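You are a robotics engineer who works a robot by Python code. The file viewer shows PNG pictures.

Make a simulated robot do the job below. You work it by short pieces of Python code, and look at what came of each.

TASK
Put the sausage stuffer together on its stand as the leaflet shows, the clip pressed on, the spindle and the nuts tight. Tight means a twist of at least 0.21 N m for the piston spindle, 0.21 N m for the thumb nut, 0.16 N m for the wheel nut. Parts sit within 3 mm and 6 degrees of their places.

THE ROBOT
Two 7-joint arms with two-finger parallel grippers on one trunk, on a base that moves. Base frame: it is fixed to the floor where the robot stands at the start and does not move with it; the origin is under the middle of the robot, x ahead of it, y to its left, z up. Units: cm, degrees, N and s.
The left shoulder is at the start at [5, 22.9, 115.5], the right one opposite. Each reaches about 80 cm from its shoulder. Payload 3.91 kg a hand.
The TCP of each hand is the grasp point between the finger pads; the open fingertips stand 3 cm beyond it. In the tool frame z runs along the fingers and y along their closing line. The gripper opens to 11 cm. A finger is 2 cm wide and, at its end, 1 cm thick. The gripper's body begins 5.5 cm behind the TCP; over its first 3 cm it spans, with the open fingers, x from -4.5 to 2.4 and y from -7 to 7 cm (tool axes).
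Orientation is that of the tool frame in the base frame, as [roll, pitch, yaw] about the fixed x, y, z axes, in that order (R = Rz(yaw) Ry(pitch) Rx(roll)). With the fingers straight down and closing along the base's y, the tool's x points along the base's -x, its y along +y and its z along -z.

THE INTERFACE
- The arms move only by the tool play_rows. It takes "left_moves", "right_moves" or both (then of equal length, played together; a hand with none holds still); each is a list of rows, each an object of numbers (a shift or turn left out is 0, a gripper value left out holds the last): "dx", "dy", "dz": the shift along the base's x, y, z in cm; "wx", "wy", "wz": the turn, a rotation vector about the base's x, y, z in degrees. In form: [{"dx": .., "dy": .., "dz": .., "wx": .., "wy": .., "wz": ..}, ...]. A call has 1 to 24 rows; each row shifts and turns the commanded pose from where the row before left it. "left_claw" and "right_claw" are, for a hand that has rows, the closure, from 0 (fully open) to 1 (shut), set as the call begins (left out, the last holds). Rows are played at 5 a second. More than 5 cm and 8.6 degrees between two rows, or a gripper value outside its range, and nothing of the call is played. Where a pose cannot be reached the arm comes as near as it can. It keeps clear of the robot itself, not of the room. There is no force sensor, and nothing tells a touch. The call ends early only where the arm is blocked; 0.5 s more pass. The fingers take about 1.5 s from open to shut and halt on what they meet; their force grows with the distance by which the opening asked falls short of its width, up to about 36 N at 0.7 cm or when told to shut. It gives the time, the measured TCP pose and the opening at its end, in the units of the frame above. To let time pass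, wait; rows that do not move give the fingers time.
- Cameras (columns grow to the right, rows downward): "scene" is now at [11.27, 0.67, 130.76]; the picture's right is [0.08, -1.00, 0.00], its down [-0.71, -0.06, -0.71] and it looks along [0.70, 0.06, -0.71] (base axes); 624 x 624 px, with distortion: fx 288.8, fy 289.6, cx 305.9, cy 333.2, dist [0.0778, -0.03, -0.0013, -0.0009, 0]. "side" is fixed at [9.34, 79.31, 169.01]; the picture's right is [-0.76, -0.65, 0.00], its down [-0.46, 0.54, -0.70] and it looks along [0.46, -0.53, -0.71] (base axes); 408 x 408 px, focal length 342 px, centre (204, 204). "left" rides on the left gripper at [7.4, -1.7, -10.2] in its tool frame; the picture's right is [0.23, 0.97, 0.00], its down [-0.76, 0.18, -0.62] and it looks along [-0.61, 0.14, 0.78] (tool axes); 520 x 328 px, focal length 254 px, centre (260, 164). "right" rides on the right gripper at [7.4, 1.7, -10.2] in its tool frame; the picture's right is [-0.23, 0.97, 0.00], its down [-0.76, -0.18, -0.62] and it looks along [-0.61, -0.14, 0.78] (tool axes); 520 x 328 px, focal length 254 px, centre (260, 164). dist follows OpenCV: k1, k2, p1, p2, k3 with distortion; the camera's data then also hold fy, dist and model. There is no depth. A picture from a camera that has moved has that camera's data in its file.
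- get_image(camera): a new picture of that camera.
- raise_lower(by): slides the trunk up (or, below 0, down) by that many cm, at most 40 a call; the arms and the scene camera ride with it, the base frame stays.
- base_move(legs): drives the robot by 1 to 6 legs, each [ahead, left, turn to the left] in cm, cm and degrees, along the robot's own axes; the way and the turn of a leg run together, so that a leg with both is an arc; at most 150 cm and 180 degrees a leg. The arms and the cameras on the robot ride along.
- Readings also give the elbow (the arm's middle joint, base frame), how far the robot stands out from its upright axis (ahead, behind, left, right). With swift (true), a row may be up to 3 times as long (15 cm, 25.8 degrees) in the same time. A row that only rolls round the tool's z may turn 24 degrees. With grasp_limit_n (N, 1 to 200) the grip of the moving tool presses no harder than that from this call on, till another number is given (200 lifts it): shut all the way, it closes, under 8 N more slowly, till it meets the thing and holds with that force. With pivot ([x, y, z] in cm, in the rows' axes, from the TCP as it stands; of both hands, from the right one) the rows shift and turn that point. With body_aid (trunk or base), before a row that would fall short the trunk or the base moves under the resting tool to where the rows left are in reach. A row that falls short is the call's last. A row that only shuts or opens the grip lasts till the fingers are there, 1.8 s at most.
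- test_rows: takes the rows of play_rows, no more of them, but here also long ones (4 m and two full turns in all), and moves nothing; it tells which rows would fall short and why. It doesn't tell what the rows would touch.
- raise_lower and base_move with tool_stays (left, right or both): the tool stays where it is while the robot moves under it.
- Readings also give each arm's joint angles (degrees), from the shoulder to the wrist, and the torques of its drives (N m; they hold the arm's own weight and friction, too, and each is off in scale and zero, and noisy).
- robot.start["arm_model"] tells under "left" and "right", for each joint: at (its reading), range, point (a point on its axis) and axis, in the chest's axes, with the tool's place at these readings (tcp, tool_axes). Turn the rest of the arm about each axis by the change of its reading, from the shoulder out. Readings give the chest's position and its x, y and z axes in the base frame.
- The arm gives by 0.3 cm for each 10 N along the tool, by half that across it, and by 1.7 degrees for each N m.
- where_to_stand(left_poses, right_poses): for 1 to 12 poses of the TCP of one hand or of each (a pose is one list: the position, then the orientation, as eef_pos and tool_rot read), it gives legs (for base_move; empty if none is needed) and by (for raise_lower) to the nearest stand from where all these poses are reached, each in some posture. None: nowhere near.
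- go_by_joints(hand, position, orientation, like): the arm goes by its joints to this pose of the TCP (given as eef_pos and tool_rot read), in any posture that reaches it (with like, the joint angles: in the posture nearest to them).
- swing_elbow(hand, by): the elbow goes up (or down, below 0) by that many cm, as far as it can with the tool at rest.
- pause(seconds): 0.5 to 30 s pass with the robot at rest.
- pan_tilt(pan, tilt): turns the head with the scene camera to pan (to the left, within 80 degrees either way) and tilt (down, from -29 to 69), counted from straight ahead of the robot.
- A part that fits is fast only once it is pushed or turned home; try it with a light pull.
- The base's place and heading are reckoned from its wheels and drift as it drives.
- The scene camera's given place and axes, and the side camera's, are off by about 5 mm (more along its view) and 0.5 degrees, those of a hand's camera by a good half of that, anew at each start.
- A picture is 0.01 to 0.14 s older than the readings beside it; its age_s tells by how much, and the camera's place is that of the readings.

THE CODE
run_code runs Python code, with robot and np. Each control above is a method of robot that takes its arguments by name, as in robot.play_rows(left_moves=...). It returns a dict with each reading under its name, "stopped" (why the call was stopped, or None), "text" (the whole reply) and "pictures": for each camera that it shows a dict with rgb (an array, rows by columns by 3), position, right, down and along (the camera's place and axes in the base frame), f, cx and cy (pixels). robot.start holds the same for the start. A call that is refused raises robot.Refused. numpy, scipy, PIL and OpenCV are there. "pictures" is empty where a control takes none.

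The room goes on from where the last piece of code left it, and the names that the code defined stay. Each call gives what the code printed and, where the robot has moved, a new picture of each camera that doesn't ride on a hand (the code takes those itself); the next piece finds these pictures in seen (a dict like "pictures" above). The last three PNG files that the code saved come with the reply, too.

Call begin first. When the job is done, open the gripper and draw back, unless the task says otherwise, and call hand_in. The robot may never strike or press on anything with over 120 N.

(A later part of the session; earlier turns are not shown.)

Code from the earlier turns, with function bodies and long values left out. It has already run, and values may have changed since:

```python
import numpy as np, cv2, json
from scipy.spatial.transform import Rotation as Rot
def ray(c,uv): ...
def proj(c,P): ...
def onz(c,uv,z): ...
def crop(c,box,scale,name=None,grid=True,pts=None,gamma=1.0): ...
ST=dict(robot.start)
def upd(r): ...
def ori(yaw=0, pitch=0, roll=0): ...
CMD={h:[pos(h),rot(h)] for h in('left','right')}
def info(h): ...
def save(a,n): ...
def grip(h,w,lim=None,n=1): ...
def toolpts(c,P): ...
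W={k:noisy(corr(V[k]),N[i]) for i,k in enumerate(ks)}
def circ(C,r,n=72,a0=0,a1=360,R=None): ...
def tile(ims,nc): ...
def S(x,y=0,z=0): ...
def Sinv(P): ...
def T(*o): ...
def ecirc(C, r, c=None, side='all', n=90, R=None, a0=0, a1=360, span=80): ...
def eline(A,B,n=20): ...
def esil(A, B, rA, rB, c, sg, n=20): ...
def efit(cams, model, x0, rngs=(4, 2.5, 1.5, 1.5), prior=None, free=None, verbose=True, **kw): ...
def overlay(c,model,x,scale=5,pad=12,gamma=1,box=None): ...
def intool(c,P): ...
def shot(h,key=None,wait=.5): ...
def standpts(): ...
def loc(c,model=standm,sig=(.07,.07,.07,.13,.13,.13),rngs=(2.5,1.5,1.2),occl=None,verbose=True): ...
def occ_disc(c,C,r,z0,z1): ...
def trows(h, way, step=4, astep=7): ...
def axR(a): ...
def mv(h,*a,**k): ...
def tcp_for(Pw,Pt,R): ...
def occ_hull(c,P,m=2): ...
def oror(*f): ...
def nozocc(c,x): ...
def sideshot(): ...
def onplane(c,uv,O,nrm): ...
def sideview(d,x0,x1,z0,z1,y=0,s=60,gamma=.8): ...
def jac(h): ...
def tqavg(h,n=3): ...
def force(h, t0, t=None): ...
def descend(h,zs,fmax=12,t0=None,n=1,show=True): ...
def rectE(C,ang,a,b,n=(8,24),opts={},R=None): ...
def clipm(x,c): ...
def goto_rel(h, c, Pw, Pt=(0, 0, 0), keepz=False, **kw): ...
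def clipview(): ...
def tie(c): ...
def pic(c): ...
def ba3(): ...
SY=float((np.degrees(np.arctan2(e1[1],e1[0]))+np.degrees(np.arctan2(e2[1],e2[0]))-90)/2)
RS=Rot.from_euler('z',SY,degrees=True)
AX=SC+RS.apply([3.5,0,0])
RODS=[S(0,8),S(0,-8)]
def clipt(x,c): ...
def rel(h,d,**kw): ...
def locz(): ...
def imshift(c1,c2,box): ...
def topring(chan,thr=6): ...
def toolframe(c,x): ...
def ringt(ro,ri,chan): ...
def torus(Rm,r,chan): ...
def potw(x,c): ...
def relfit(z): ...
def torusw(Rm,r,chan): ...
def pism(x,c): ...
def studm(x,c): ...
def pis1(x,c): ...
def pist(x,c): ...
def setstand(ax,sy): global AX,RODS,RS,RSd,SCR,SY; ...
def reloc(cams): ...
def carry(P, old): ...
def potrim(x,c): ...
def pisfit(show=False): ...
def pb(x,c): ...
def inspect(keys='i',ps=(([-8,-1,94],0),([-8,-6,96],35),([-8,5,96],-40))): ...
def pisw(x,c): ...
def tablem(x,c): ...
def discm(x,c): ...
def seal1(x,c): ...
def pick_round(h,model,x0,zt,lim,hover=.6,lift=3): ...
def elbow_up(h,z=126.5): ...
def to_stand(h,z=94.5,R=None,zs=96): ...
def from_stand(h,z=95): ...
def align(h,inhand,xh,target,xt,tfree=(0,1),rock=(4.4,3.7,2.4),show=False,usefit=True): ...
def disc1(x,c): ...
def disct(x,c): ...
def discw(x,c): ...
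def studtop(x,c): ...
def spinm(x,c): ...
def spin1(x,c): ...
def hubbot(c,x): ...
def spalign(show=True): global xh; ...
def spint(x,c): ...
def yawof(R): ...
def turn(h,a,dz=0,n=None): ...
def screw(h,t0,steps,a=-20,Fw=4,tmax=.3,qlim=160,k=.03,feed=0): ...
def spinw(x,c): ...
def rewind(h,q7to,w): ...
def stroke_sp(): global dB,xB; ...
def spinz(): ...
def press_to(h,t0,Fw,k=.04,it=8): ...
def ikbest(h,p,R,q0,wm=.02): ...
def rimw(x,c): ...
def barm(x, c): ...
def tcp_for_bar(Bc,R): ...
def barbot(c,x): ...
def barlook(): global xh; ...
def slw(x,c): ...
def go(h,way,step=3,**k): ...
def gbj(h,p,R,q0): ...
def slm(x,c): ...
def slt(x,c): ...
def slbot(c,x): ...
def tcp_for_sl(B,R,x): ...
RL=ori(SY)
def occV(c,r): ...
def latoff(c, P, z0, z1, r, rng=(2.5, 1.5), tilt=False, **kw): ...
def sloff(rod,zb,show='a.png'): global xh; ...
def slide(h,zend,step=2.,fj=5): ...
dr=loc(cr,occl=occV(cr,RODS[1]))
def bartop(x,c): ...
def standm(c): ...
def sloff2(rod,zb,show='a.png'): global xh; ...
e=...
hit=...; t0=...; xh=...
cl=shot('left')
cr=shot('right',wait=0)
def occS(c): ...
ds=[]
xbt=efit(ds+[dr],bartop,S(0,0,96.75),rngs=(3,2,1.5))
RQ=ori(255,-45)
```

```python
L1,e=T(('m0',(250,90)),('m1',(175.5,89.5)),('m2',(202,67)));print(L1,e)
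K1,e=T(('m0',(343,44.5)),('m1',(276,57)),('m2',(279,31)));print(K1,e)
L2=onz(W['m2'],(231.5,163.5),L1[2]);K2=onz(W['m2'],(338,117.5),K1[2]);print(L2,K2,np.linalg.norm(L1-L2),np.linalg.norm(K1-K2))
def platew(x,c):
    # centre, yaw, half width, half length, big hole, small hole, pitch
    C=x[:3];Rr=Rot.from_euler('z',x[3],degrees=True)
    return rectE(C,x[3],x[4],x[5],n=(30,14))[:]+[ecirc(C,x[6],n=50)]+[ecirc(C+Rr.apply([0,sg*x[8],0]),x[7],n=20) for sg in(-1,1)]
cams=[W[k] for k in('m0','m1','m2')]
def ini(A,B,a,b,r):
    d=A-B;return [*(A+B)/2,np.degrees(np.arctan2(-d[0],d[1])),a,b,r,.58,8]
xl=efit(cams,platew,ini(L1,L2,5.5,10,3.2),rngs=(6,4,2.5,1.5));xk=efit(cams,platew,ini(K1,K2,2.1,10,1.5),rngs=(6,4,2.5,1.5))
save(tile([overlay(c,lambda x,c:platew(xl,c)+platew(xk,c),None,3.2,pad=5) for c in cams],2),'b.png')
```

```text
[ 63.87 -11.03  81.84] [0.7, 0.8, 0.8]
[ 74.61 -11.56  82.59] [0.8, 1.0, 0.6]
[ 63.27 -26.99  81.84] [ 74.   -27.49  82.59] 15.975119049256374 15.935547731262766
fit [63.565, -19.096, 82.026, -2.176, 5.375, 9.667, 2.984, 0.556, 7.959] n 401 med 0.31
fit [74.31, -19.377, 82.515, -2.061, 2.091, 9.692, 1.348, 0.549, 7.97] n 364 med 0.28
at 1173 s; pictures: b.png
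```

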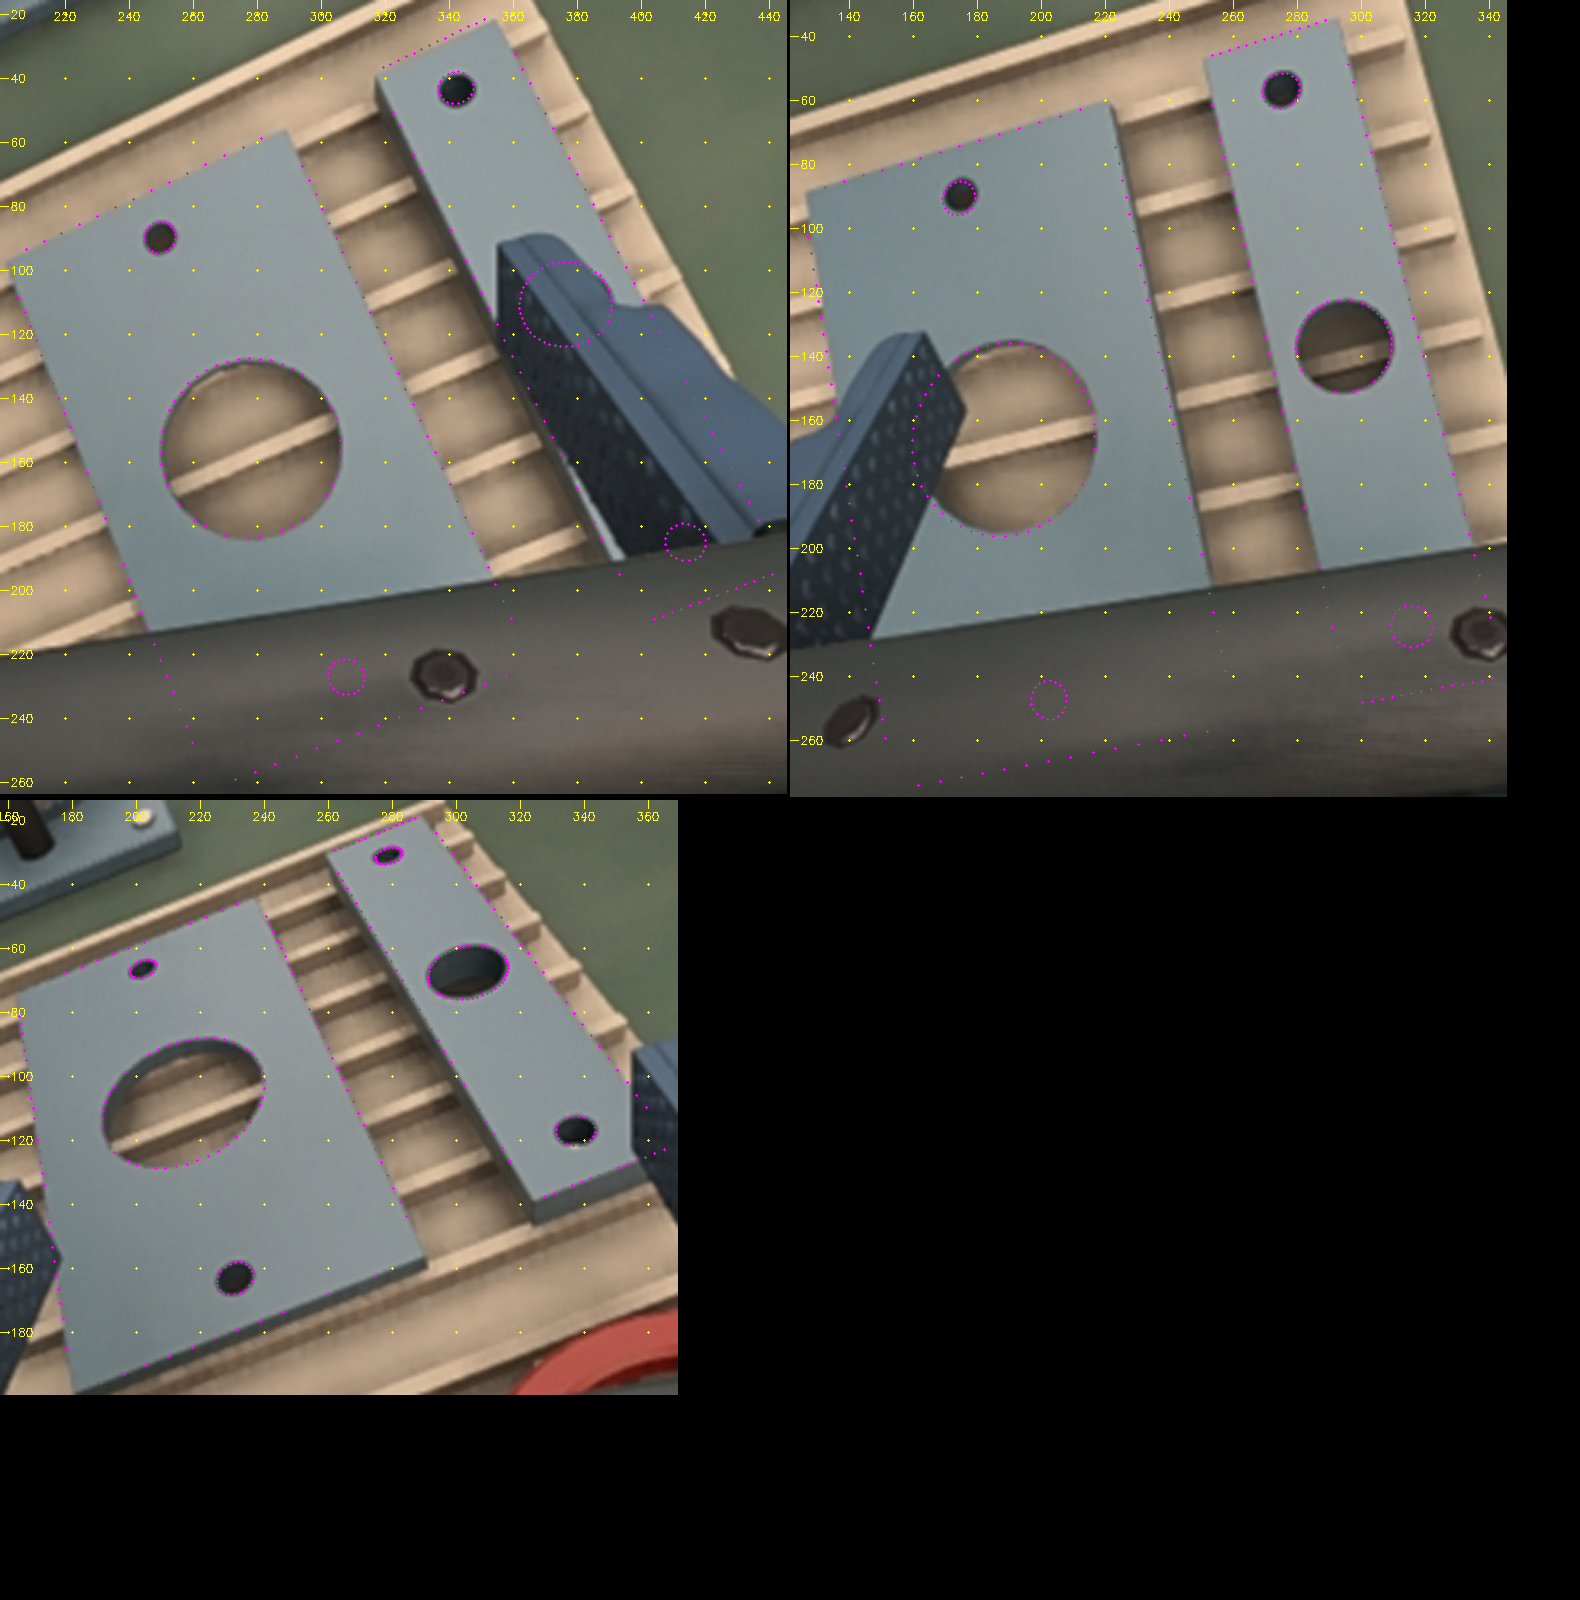

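```python
RP=ori(270+xl[3])
go('right',[([66,-32,99],ori(258,-55)),([xl[0],xl[1]-2,97],ori(265,-15)),([xl[0],xl[1],89],RP)]);info('right');print(ST['right_elbow'])
shot('right','p0')
xl2=efit([W['p0']],platew,[xl[0],xl[1],81.85,xl[3],5.4,9.72,3.0,.56,8],rngs=(4,2.5,1.5),free=[0,1,3,4,6])
go('right',[([xl2[0],xl2[1],85.6],RP)],step=1.5);c=shot('right','p1')
xl2=efit([c],platew,xl2,rngs=(4,2.5,1.5),free=[0,1,3,4,6]);print(intool(c,xl2[:3]),yawof(c['R']))
save(overlay(c,platew,xl2,3,box=(0,0,520,260)),'a.png')
```

```text
right [ 63.53 -19.15  89.12] [-180.    -0.1   87.6] w 11.0 q [58.8, 45.7, -78.1, 89.5, -111.4, 79.1, -44.3] tq [17.12, 3.86, 4.12, 2.81, 0.08, -0.03, 0.05]
[40.91, -38.08, 114.68]
fit [63.629, -19.148, 81.85, -2.112, 5.424, 9.72, 3.015, 0.56, 8.0] n 135 med 0.29
fit [63.548, -19.101, 81.85, -2.189, 5.438, 9.72, 3.021, 0.56, 8.0] n 105 med 0.2
[-0.06  0.11  3.92] -92.44872218550724
at 1179 s; pictures: scene, side, a.png
```

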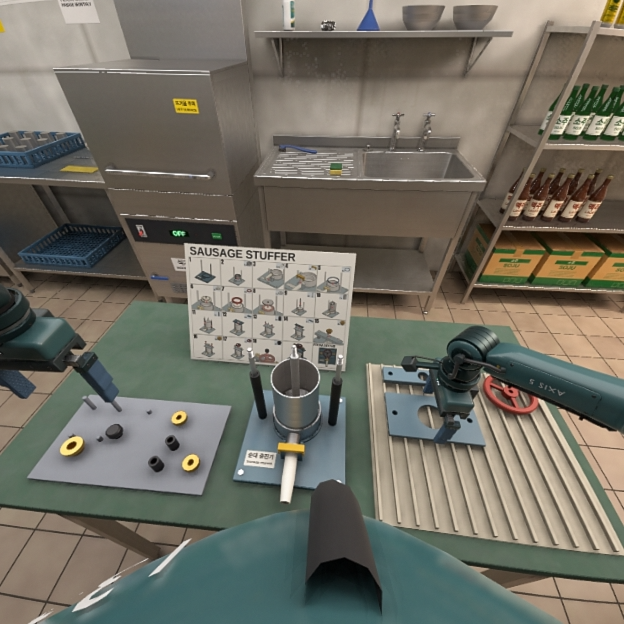

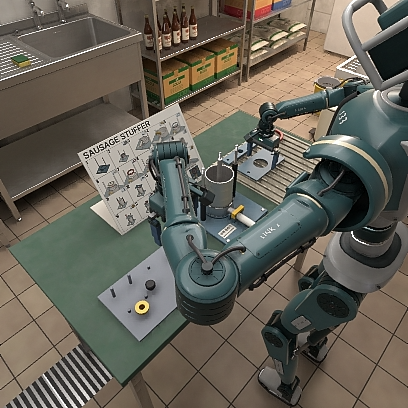

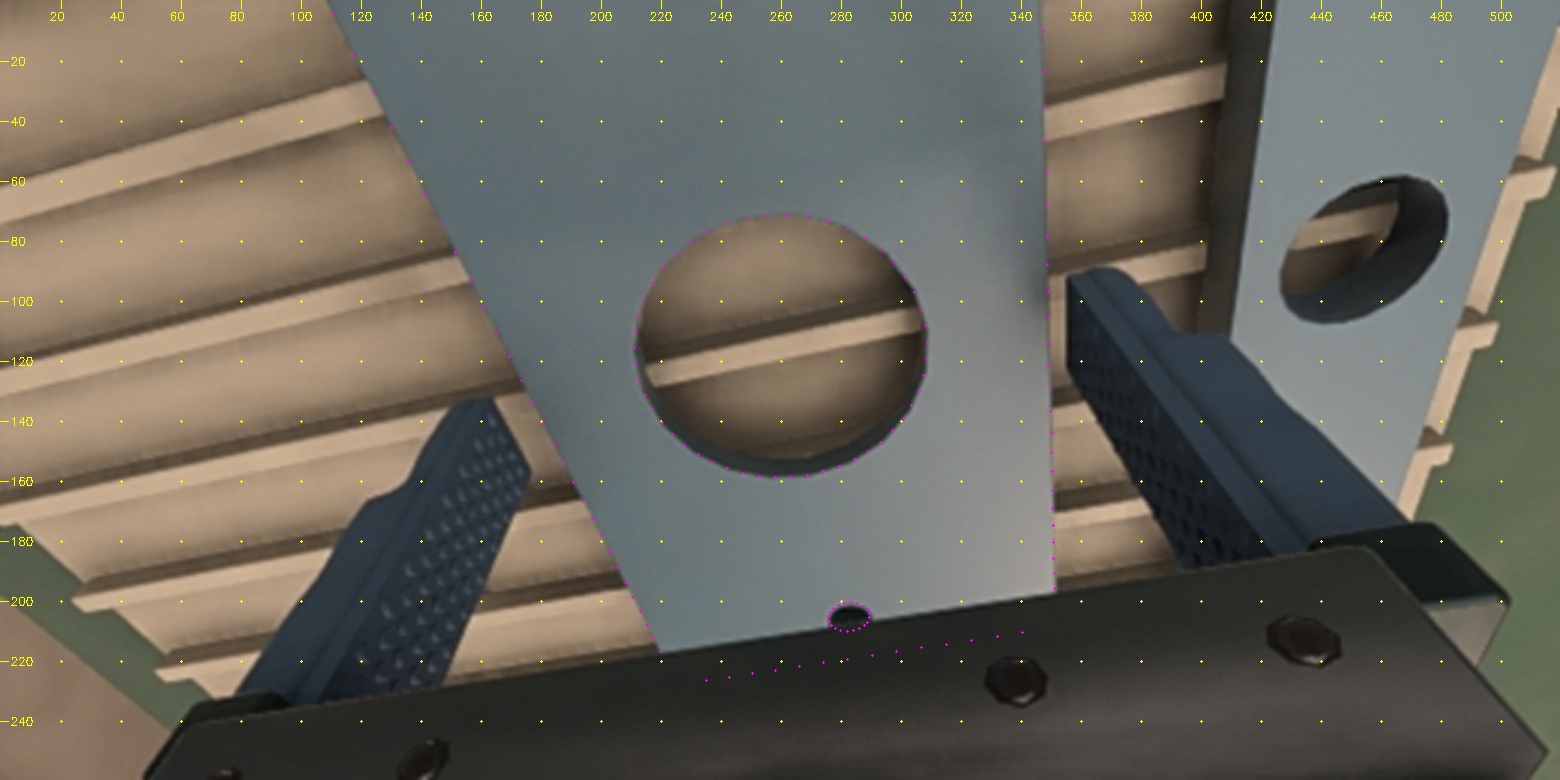

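```python
xl2=efit([c],platew,[*xl2[:4],5.4,9.72,3.0,.56,8],rngs=(2,1.5),free=[0,1,2,3,4]);print(intool(c,xl2[:3]))
def ontoolz(c,uv,zt):
    v=c['R'].inv().apply(ray(c,uv));o=intool(c,c['position']);return o+v*(zt-o[2])/v[2]
for uv in((163.5,132),(176.5,157),(355.3,93),(355.3,121)): print(ontoolz(c,uv,3.0))
goto_rel('right',c,xl2[:3],(0,0,3.25),step=.4);c=shot('right','p2')
xl2=efit([c],platew,xl2,rngs=(3,2,1.5),free=[0,1,2,3]);print(intool(c,xl2[:3]))
save(tile([crop(c,(135,110,205,180),10),crop(c,(325,70,395,140),10)],2),'a.png')
```

```text
fit [63.566, -19.042, 81.963, -2.19, 5.394, 9.72, 3.0, 0.56, 8.0] n 105 med 0.22
[-0.    0.12  3.81]
[ 0.96 -5.61  3.  ]
[-0.97 -5.65  3.  ]
[0.86 5.64 3.  ]
[-0.9   5.64  3.  ]
fit [63.604, -19.048, 82.021, -2.07, 5.394, 9.72, 3.0, 0.56, 8.0] n 92 med 0.21
[-0.07  0.03  3.18]
at 1181 s; pictures: scene, side, a.png
```

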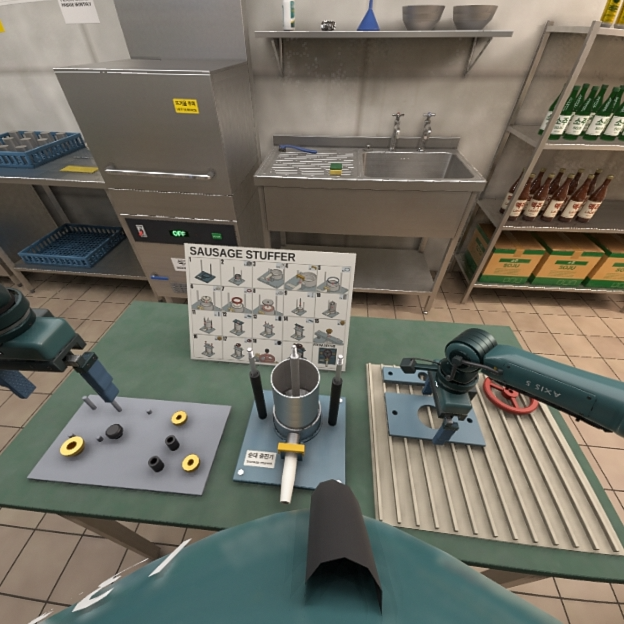

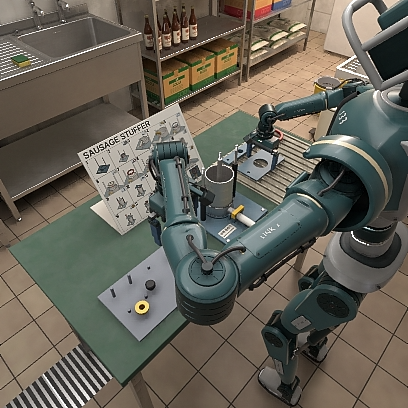

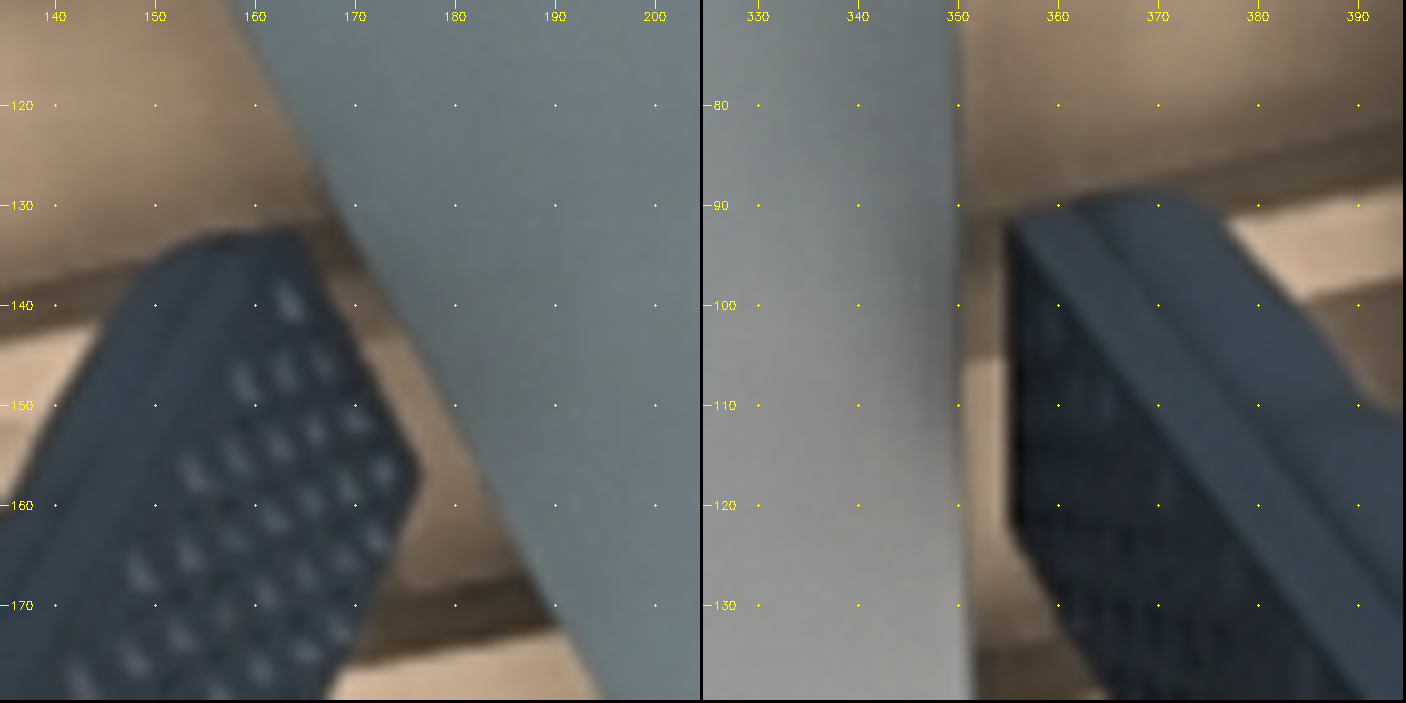

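```python
t0=tqavg('right',2)
for i in range(9):
    hit=descend('right',[-.14],fmax=3.5,t0=t0)
    if i%2==1 or hit:
        c=shot('right');xl2=efit([c],platew,xl2,rngs=(3,2,1.5),free=[0,1,2,3],verbose=False);print('   ',intool(c,xl2[:3]))
    if hit: break
save(tile([crop(c,(135,110,205,180),10),crop(c,(325,70,395,140),10)],2),'b.png')
```

```text
cmd [  3.77 -30.09  84.9 ] meas [  3.68 -29.94  85.08] F [-0.5 -0.5  2.1]
cmd [  3.77 -30.09  84.76] meas [  3.61 -30.23  84.86] F [-0.1 -0.3  0.9]
    [0.03 0.01 2.94]
cmd [  3.77 -30.09  84.62] meas [  3.62 -30.12  84.72] F [-0.5 -0.2  1.7]
cmd [  3.77 -30.09  84.48] meas [  3.68 -30.17  84.47] F [-0.1 -0.3  0.3]
    [ 0.01 -0.08  2.62]
cmd [  3.77 -30.09  84.34] meas [  3.64 -30.06  84.45] F [-0.6 -0.4  1.8]
cmd [  3.77 -30.09  84.2 ] meas [  3.66 -30.01  84.21] F [-0.4 -0.5  1.6]
    [ 0.01 -0.07  2.31]
cmd [  3.77 -30.09  84.06] meas [  3.65 -30.02  84.17] F [ 1.1 -0.9  3.3]
cmd [  3.77 -30.09  83.92] meas [  3.61 -30.02  84.17] F [ 0.9 -0.9  6.3]
    [ 0.02 -0.03  2.27]
at 1188 s; pictures: scene, side, b.png
```

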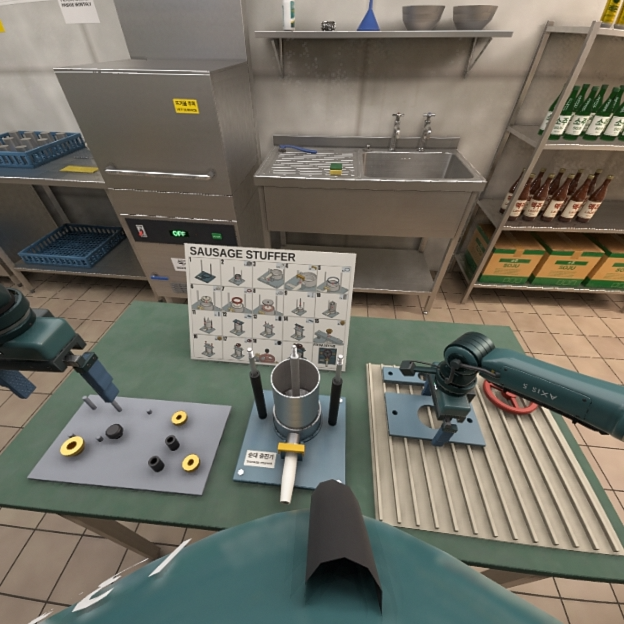

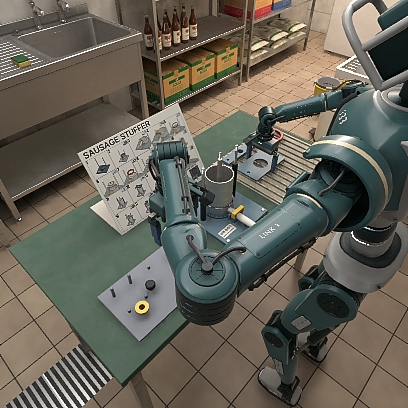

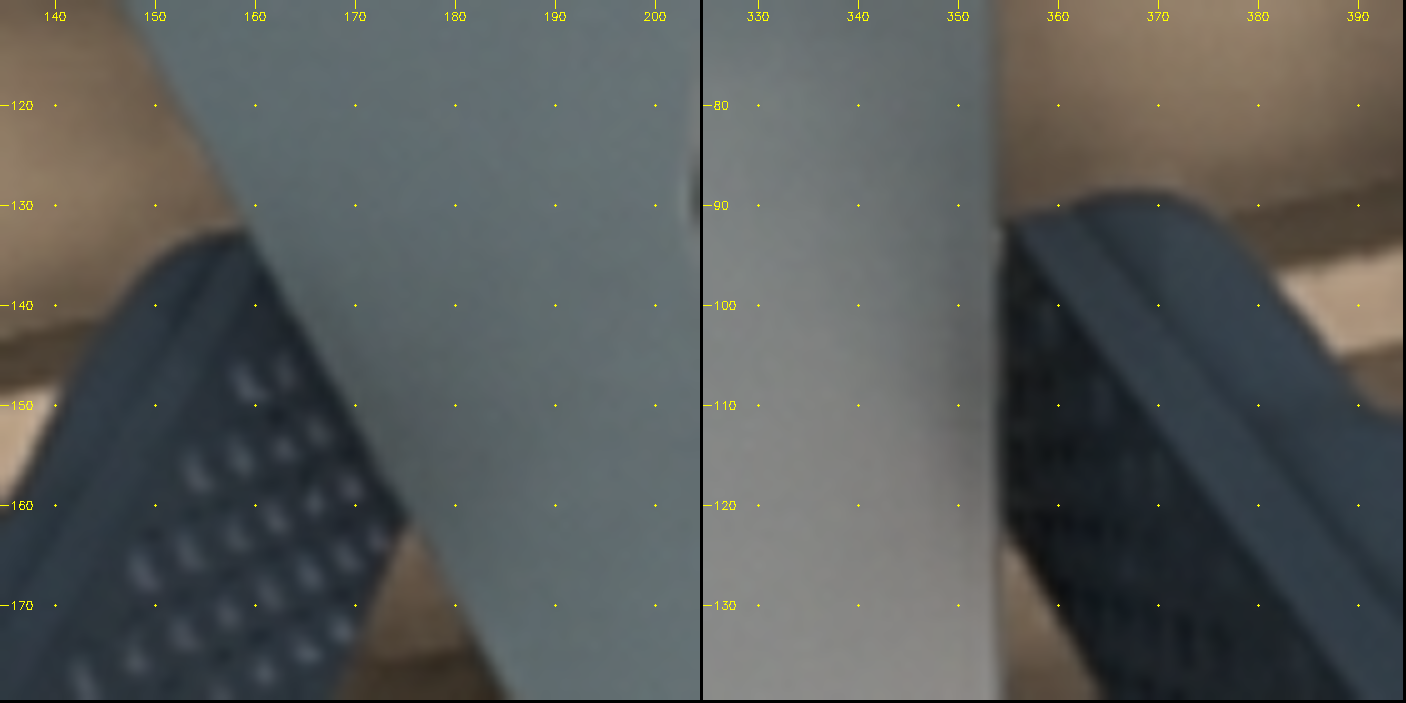

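```python
rel('right',[0,0,.24]);print(grip('right',0,lim=200,n=4))
def platet(dims):
    a,b,r,rs=dims
    def m(x,c):
        C=toolpts(c,x[:3]);Rr=c['R']*Rot.from_euler('xyz',x[3:6],degrees=True)*ori(-90).inv()
        return rectE(C,0,a,b,n=(40,14),R=Rr)+[ecirc(C,r,n=60,R=Rr)]+[ecirc(C+Rr.apply([0,sg*8,0]),rs,n=20,R=Rr) for sg in(-1,1)]
    return m
lidt=platet((5.394,9.72,3.0,.56))
c=shot('right');xh=efit([c],lidt,[0,0,2.28,0,0,0],rngs=(3,2,1.5))
t0=tqavg('right',2);rel('right',[0,0,2],step=.5);print(force('right',t0))
c=shot('right','p3');xh=efit([c],lidt,xh,rngs=(3,2,1.5));upd(robot.pause(seconds=2));c=shot('right');xh=efit([c],lidt,xh,rngs=(3,2,1.5));info('right')
save(overlay(c,lidt,xh,3,box=(0,0,520,260)),'a.png')
```

```text
10.79
fit [0.021, 0.018, 2.261, 0.202, -0.117, -0.3] n 105 med 0.18
[-0.79 -0.48 -2.2 ]
fit [0.011, 0.016, 2.267, 0.222, -0.072, -0.28] n 105 med 0.18
fit [0.014, 0.015, 2.265, 0.209, -0.081, -0.272] n 105 med 0.2
right [ 63.61 -19.19  86.11] [-180.    -0.2   87.6] w 10.79 q [56.5, 43.9, -79.1, 85.5, -113.0, 75.6, -45.6] tq [19.33, 3.3, 4.62, 3.0, 0.03, 0.01, 0.05]
at 1195 s; pictures: scene, side, a.png
```

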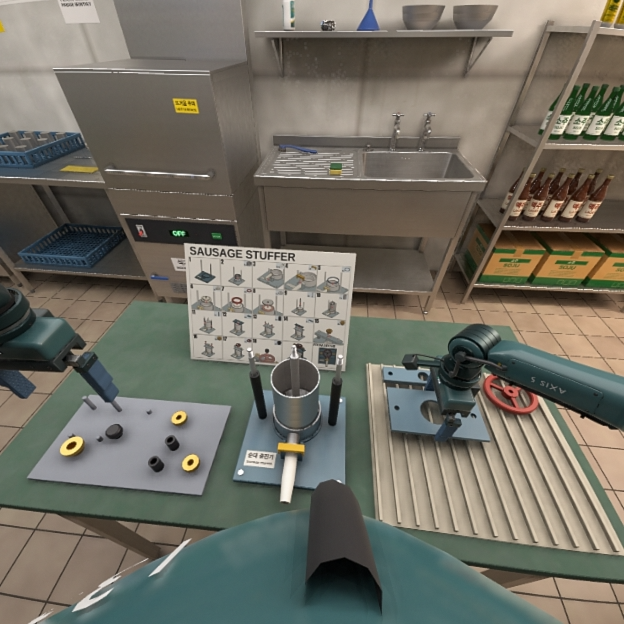

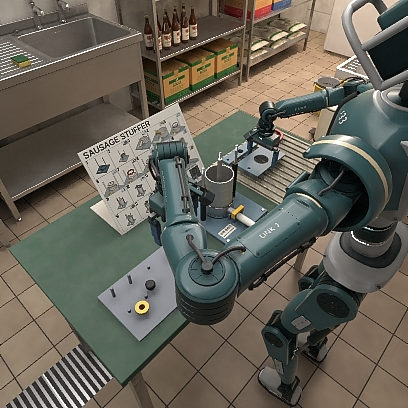

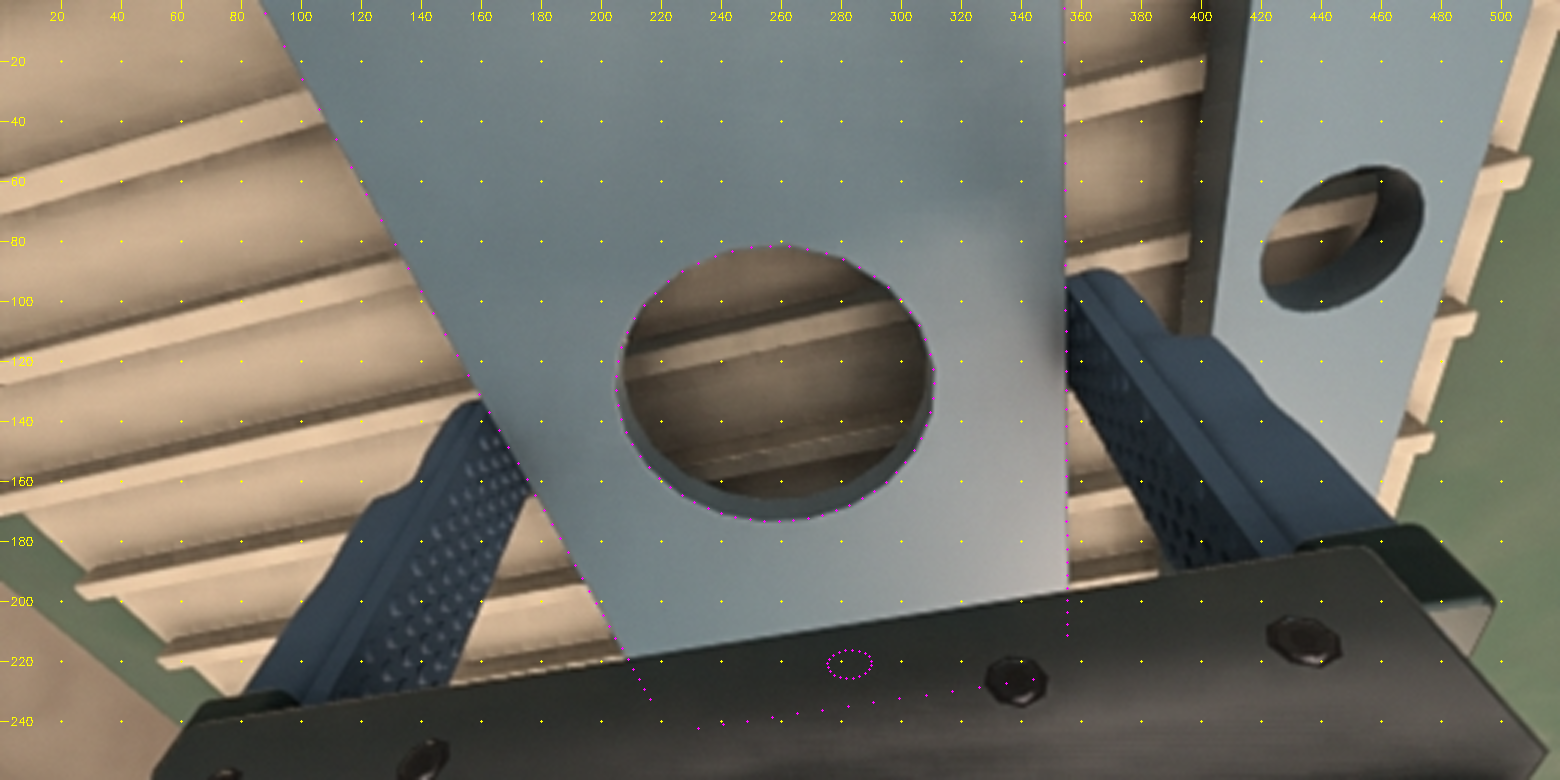

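```python
def plpose(c,x):
    return toolpts(c,x[:3]),c['R']*Rot.from_euler('xyz',x[3:6],degrees=True)*ori(-90).inv()
def tcp_for_pl(C,x):
    R=RS*ori(-90)*Rot.from_euler('xyz',x[3:6],degrees=True).inv();return np.array(C)-R.apply(x[:3]),R
LO=(S(-10.5,19,110),ori(-55,35))
print(trows('left',[(S(-9,26,111),ori(-35,15)),LO]))
p,RP=tcp_for_pl(S(0,0,107.8),xh);q=CMD['right'][0]
print(trows('right',[([q[0],q[1],p[2]],RP),(p,RP),(p-[0,0,10.4],RP)]))
go('left',[(S(-9,26,111),ori(-35,15)),LO]);info('left')
cl0=shot('left','lo0');dl0=loc(cl0,occl=occS(cl0))
go('right',[([q[0],q[1],p[2]],RP),(p,RP)],step=2);info('right')
c=shot('right','p4');cl=shot('left','lo1',wait=0);xh=efit([c],lidt,xh,rngs=(2,1.5))
save(tile([crop(c,(0,0,520,260),2,pts=proj(c,np.vstack([standpts(),circ(S(.2,.1,105.1),.4,12),circ(S(.2,.1,102.8),.78,16)]))),crop(cl,(0,0,520,260),2,pts=proj(dl0,np.vstack([circ(r+[0,0,103.75],.4,10) for r in RODS])))],1),'a.png')
```

```text
every row is in reach
every row is in reach
left [ 51.31  30.32 110.19] [-179.8   35.   125. ] w 10.99 q [94.3, 90.9, -95.1, 137.3, 95.4, -54.9, -10.2] tq [5.01, 0.2, 5.22, 0.18, -0.03, 0.52, -0.01]
loc [-0.05  0.06 -0.02  0.08  0.08 -0.17] n 71 scr 1 tcp [-10.52  19.02 110.23]
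right [ 61.23  11.18 110.08] [179.5  -0.2  87.5] w 10.79 q [84.7, 3.6, -78.2, 81.5, -97.5, 100.2, -11.1] tq [21.3, -0.23, 5.21, 1.41, 0.01, -0.07, 0.01]
fit [0.003, 0.022, 2.287, 0.485, -0.373, -0.542] n 95 med 0.19
at 1206 s; pictures: scene, side, a.png
```

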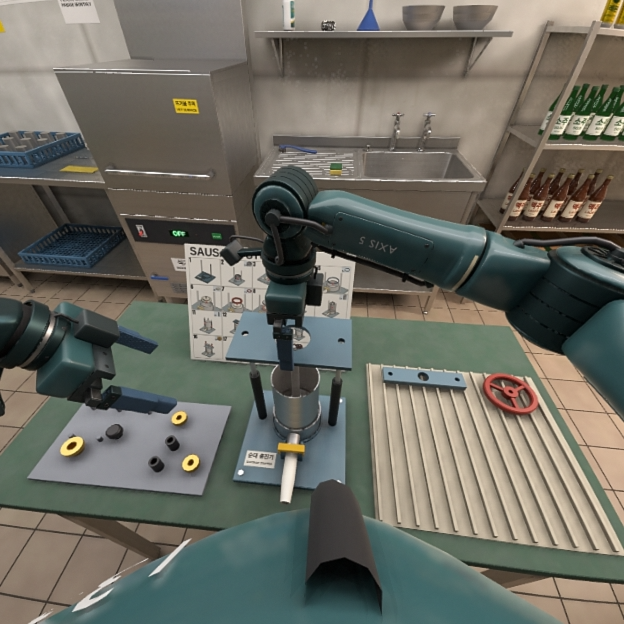

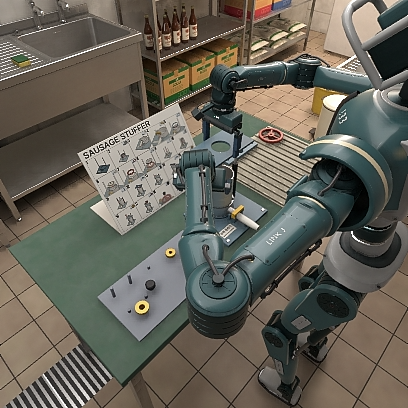

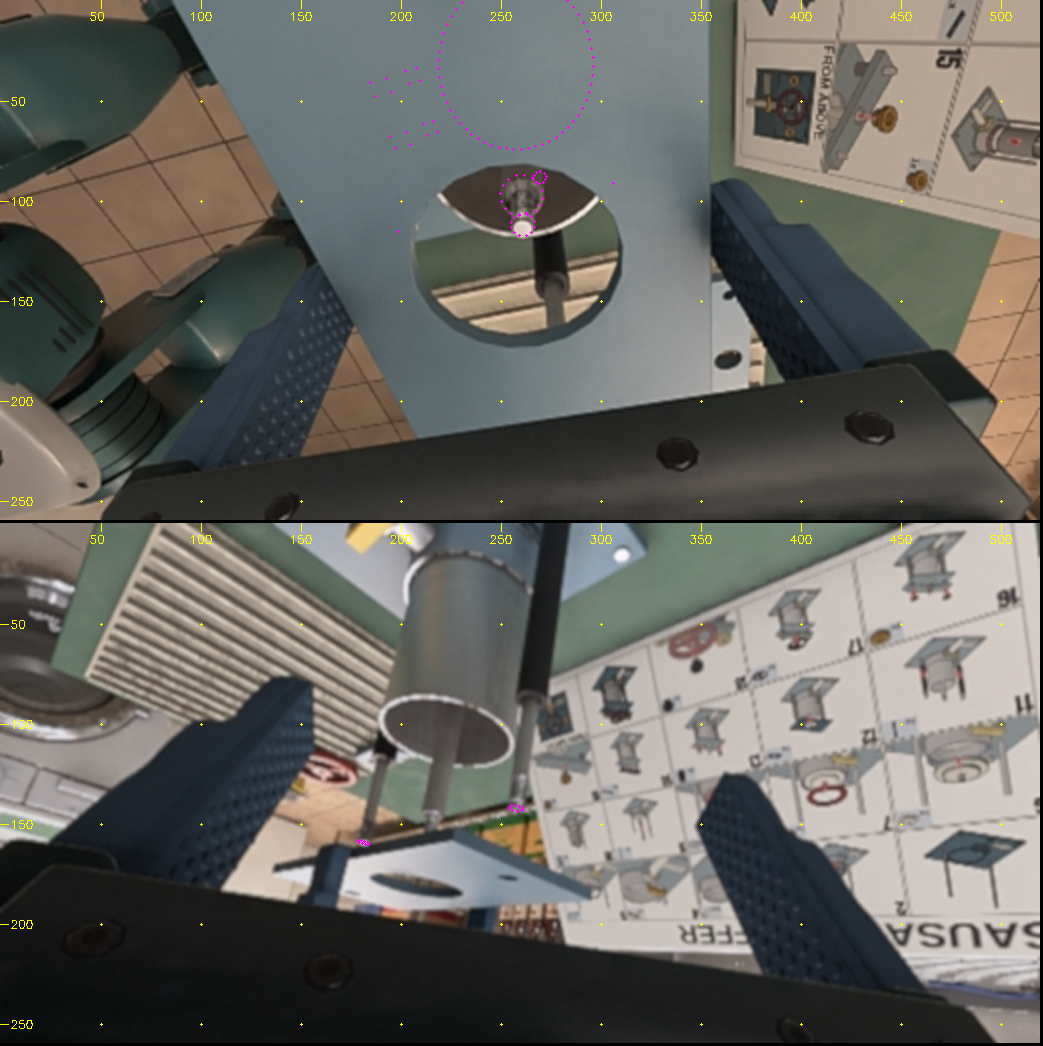

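```python
def tipw(x,c): return [(*ecirc(x[:3],x[3],n=24),{'pol':-1})]
ims=[]
for d in ds:
    o=[]
    for P in(S(0,8,103.75),S(0,-8,103.75),S(.2,.1,105.1)):
        try:
            x=efit([d],tipw,[*P,.36],rngs=(3,2,1.5),free=[0,1,3],verbose=False);o.append(np.r_[Sinv(x[:3]),x[3]]);ims.append(overlay(d,tipw,x,8,pad=14))
        except Exception as e: o.append(None)
    print(o)
TIPS=[]
for P in(S(0,8,103.75),S(0,-8,103.75),S(.2,.1,105.1)):
    x=efit(ds,tipw,[*P,.36],rngs=(3,2,1.5),verbose=False);print(Sinv(x[:3]),x[3]);TIPS.append(x)
save(tile(ims,3),'a.png')
```

```text
[array([  0.04,   8.02, 103.75,   0.42]), None, array([  0.35,   0.06, 105.1 ,   0.32])]
[array([  0.06,   7.99, 103.75,   0.41]), array([  0.05,  -8.08, 103.75,   0.42]), array([  0.3 ,  -0.06, 105.1 ,   0.32])]
[  0.02   7.99 103.8 ] 0.4136299009788725
[ 396.47 -772.25 -730.16] 19.739057908175173
[  0.2    0.04 105.3 ] 0.3192219472126286
at 1206 s; pictures: a.png
```

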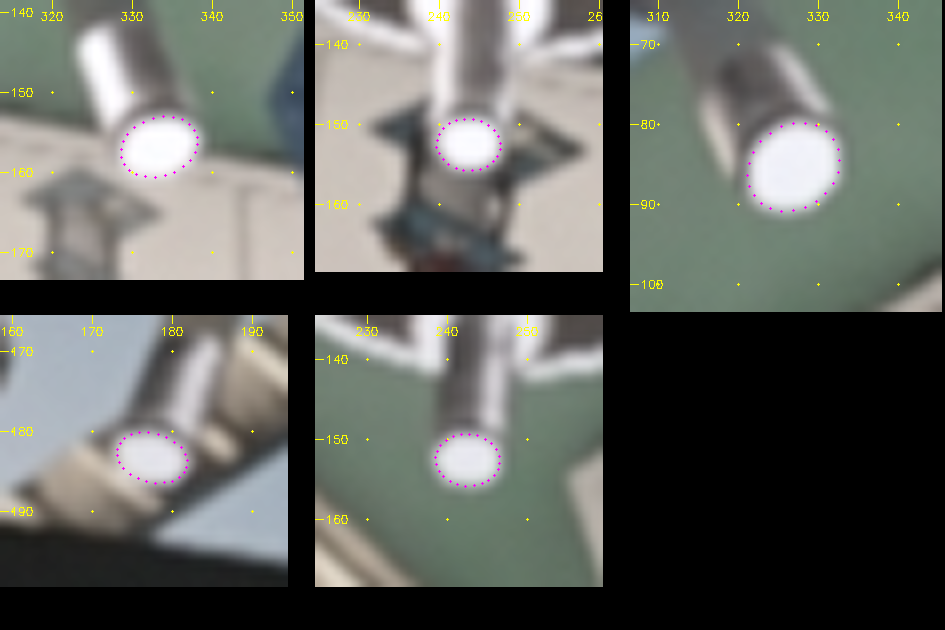

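```python
SPT=np.array([.19,.05,105.22])
def spm(x,c):
    # spindle tip x[:3]; plus the right rod's sleeve seen through the hole
    return [(*ecirc(x[:3],.32,n=24),{'pol':-1})]
def ploff(model,dims,th,show='a.png'):
    global xh
    c=shot('right');xh=efit([c],model,xh,rngs=(2,1.5),verbose=False,prior=[.1,.1,.1,.2,.2,.2]);C,Rr=plpose(c,xh)
    xs=efit([c],spm,S(*SPT),rngs=(4,3,2,1.5),free=[0,1],verbose=False)
    e1=RS.inv().apply(C-xs)+SPT
    print('right cam: top centre',np.round(e1,2),'rot',np.round((RS.inv()*Rr).as_rotvec(degrees=True),2),'spindle seen',Sinv(xs),'xh',np.round(xh,2))
    cl=shot('left',wait=0);dl=loc(cl,occl=oror(occS(cl),occ_hull(cl,boxw(C,Rr,dims[0],dims[1],th))),verbose=False)
    return c,dl,C,Rr,xs,e1
def boxw(C,Rr,a,b,th): return np.array([C+Rr.apply([sx*a,sy*b,z]) for sx in(-1,1) for sy in(-1,1) for z in(0,-th)])
rel('right',[0,0,-2.75],step=1)
c,dl,C,Rr,xs,e1=ploff(lidt,(5.4,9.72),.65)
def plobs(dims,th):
    a,b,r,rs=dims
    def m(x,c):
        C=x[:3];Rr=RS*Rot.from_euler('xyz',x[3:6],degrees=True);K=lambda sx,sy,z:C+Rr.apply([sx*a,sy*b,z])
        return [eline(K(-1,1,0),K(1,1,0),20),eline(K(-1,1,-th),K(1,1,-th),20),eline(K(-1,1,0),K(-1,.15,0),14),eline(K(-1,1,-th),K(-1,.15,-th),14),eline(K(-1,-1,0),K(-1,-.2,0),10),eline(K(-1,-1,-th),K(-1,-.2,-th),10),
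                eline(K(-1,1,0),K(-1,1,-th),5),eline(K(1,1,0),K(1,1,-th),5),eline(K(-1,-1,0),K(-1,-1,-th),5),ecirc(C+Rr.apply([0,8,0]),rs,n=16,R=Rr),ecirc(C,r,n=40,R=Rr)]
    return m
lido=plobs((5.42,9.76,3.0,.56),.65)
x0=np.r_[C,(RS.inv()*Rr).as_euler('xyz',degrees=True)]
save(tile([crop(c,(190,70,330,190),6,pts=proj(c,np.vstack([circ(xs,.32,16),circ(C,3,60)]))),overlay(dl,lido,x0,6,box=(135,110,305,200))],1),'a.png')
```

```text
right cam: top centre [ -0.04   0.07 105.02] rot [-0.16 -0.05  0.21] spindle seen [  0.12  -0.01 105.22] xh [-0.01  0.02  2.32  0.44 -0.35 -0.52]
at 1208 s; pictures: scene, side, a.png
```

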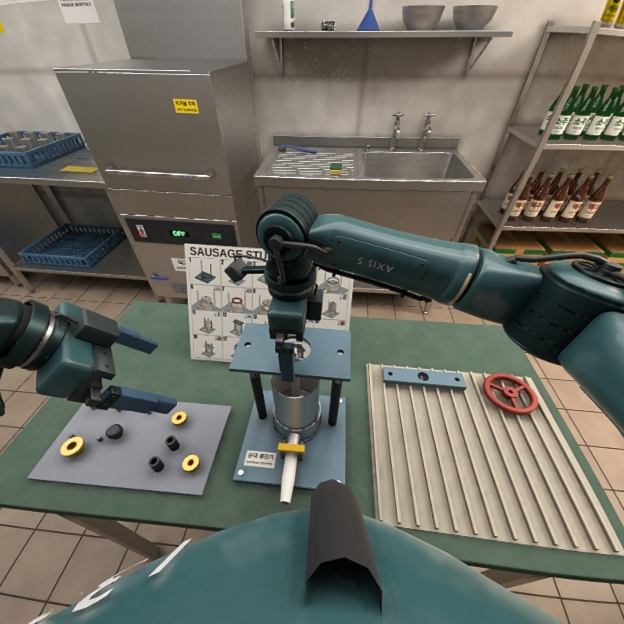

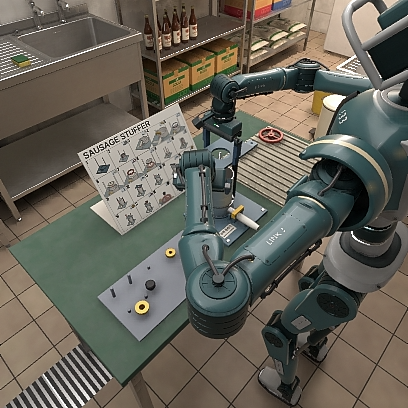

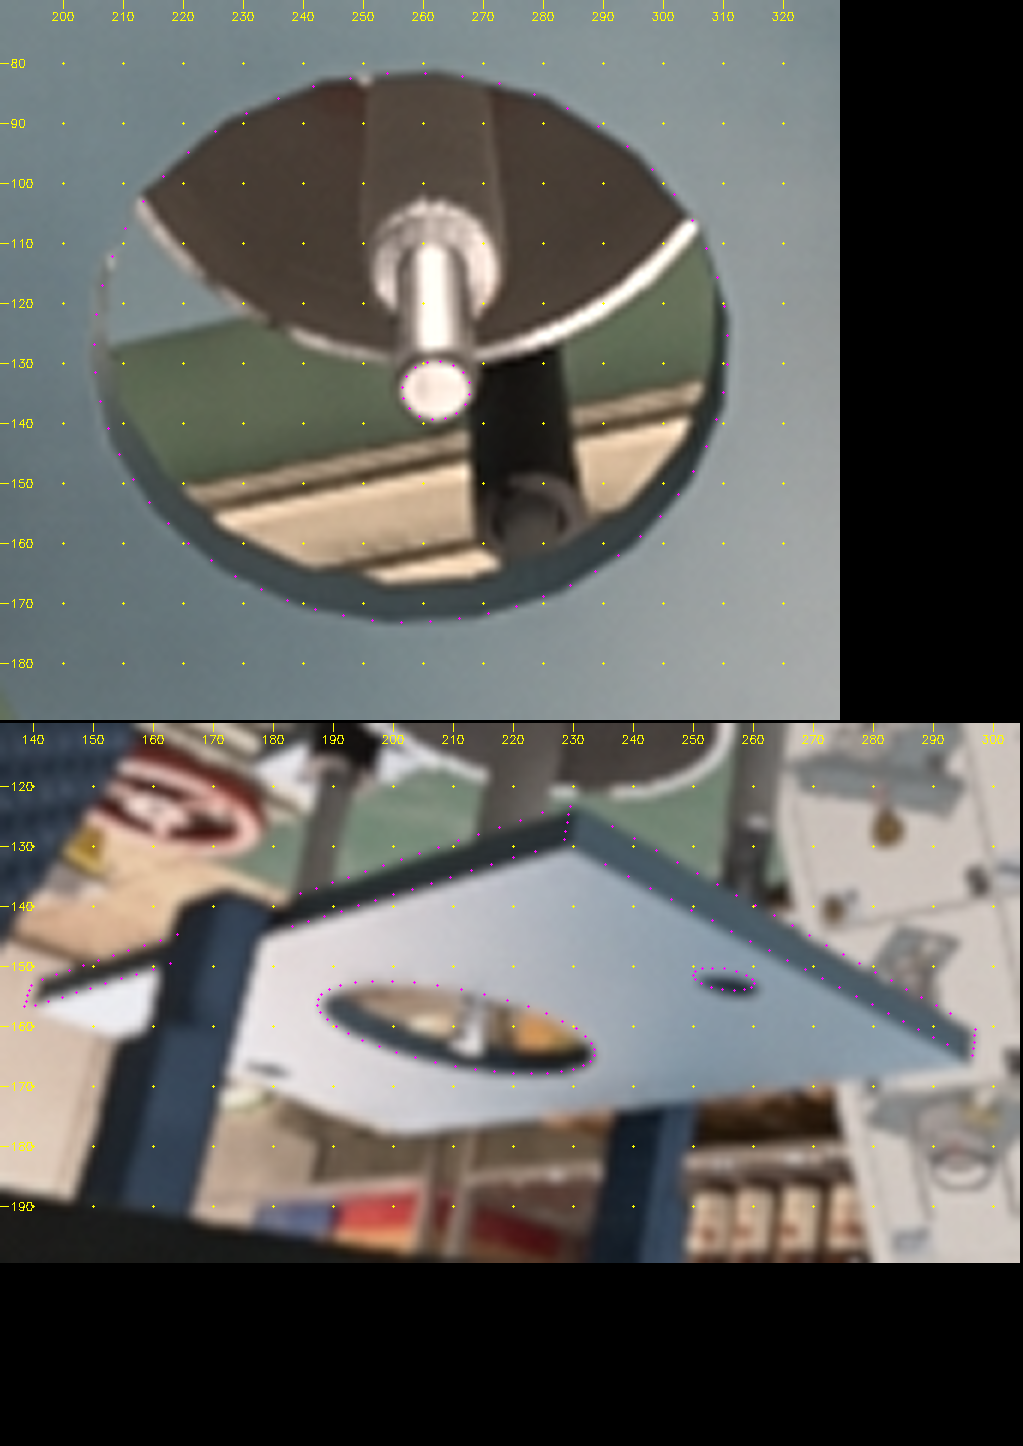

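```python
mv('right',CMD['right'][0]+RS.apply([.03,-.03,-.2]),Rot.from_euler('z',-.15,degrees=True)*CMD['right'][1]);t0=tqavg('right',2)
hit=descend('right',[-.2]*3+[-.15]*3+[-.25]*2,fmax=4,t0=t0);print(hit)
c,dl,C,Rr,xs,e1=ploff(lidt,(5.4,9.72),.65);x0=np.r_[C,(RS.inv()*Rr).as_euler('xyz',degrees=True)]
save(overlay(dl,lido,x0,6,box=(135,100,305,190)),'b.png')
```

```text
cmd [  0.01  -0.05 106.91] meas [ -0.13   0.04 106.92] F [-0.5 -0.4  0.7]
cmd [  0.01  -0.05 106.71] meas [ -0.07  -0.02 106.91] F [-0.1 -0.5  1. ]
cmd [  0.01  -0.05 106.51] meas [ -0.09  -0.06 106.58] F [ 0.2 -1.   0.5]
cmd [  0.01  -0.05 106.36] meas [ -0.18  -0.03 106.53] F [-0.5 -0.4  0.5]
cmd [  0.01  -0.05 106.21] meas [ -0.    -0.08 106.25] F [-0.3 -0.7  0.7]
cmd [  0.01  -0.05 106.06] meas [  0.     0.08 106.07] F [-0.3 -0.5 -0. ]
cmd [  0.01  -0.05 105.81] meas [ -0.05   0.01 106.02] F [ 0.1 -0.4  0.7]
cmd [  0.01  -0.05 105.56] meas [ -0.06   0.03 105.64] F [-0.1 -0.4  0.6]
False
right cam: top centre [  0.06   0.09 103.36] rot [-0.11 -0.08  0.22] spindle seen [  0.09   0.   105.22] xh [-0.01  0.02  2.31  0.38 -0.35 -0.53]
at 1215 s; pictures: scene, side, b.png
```

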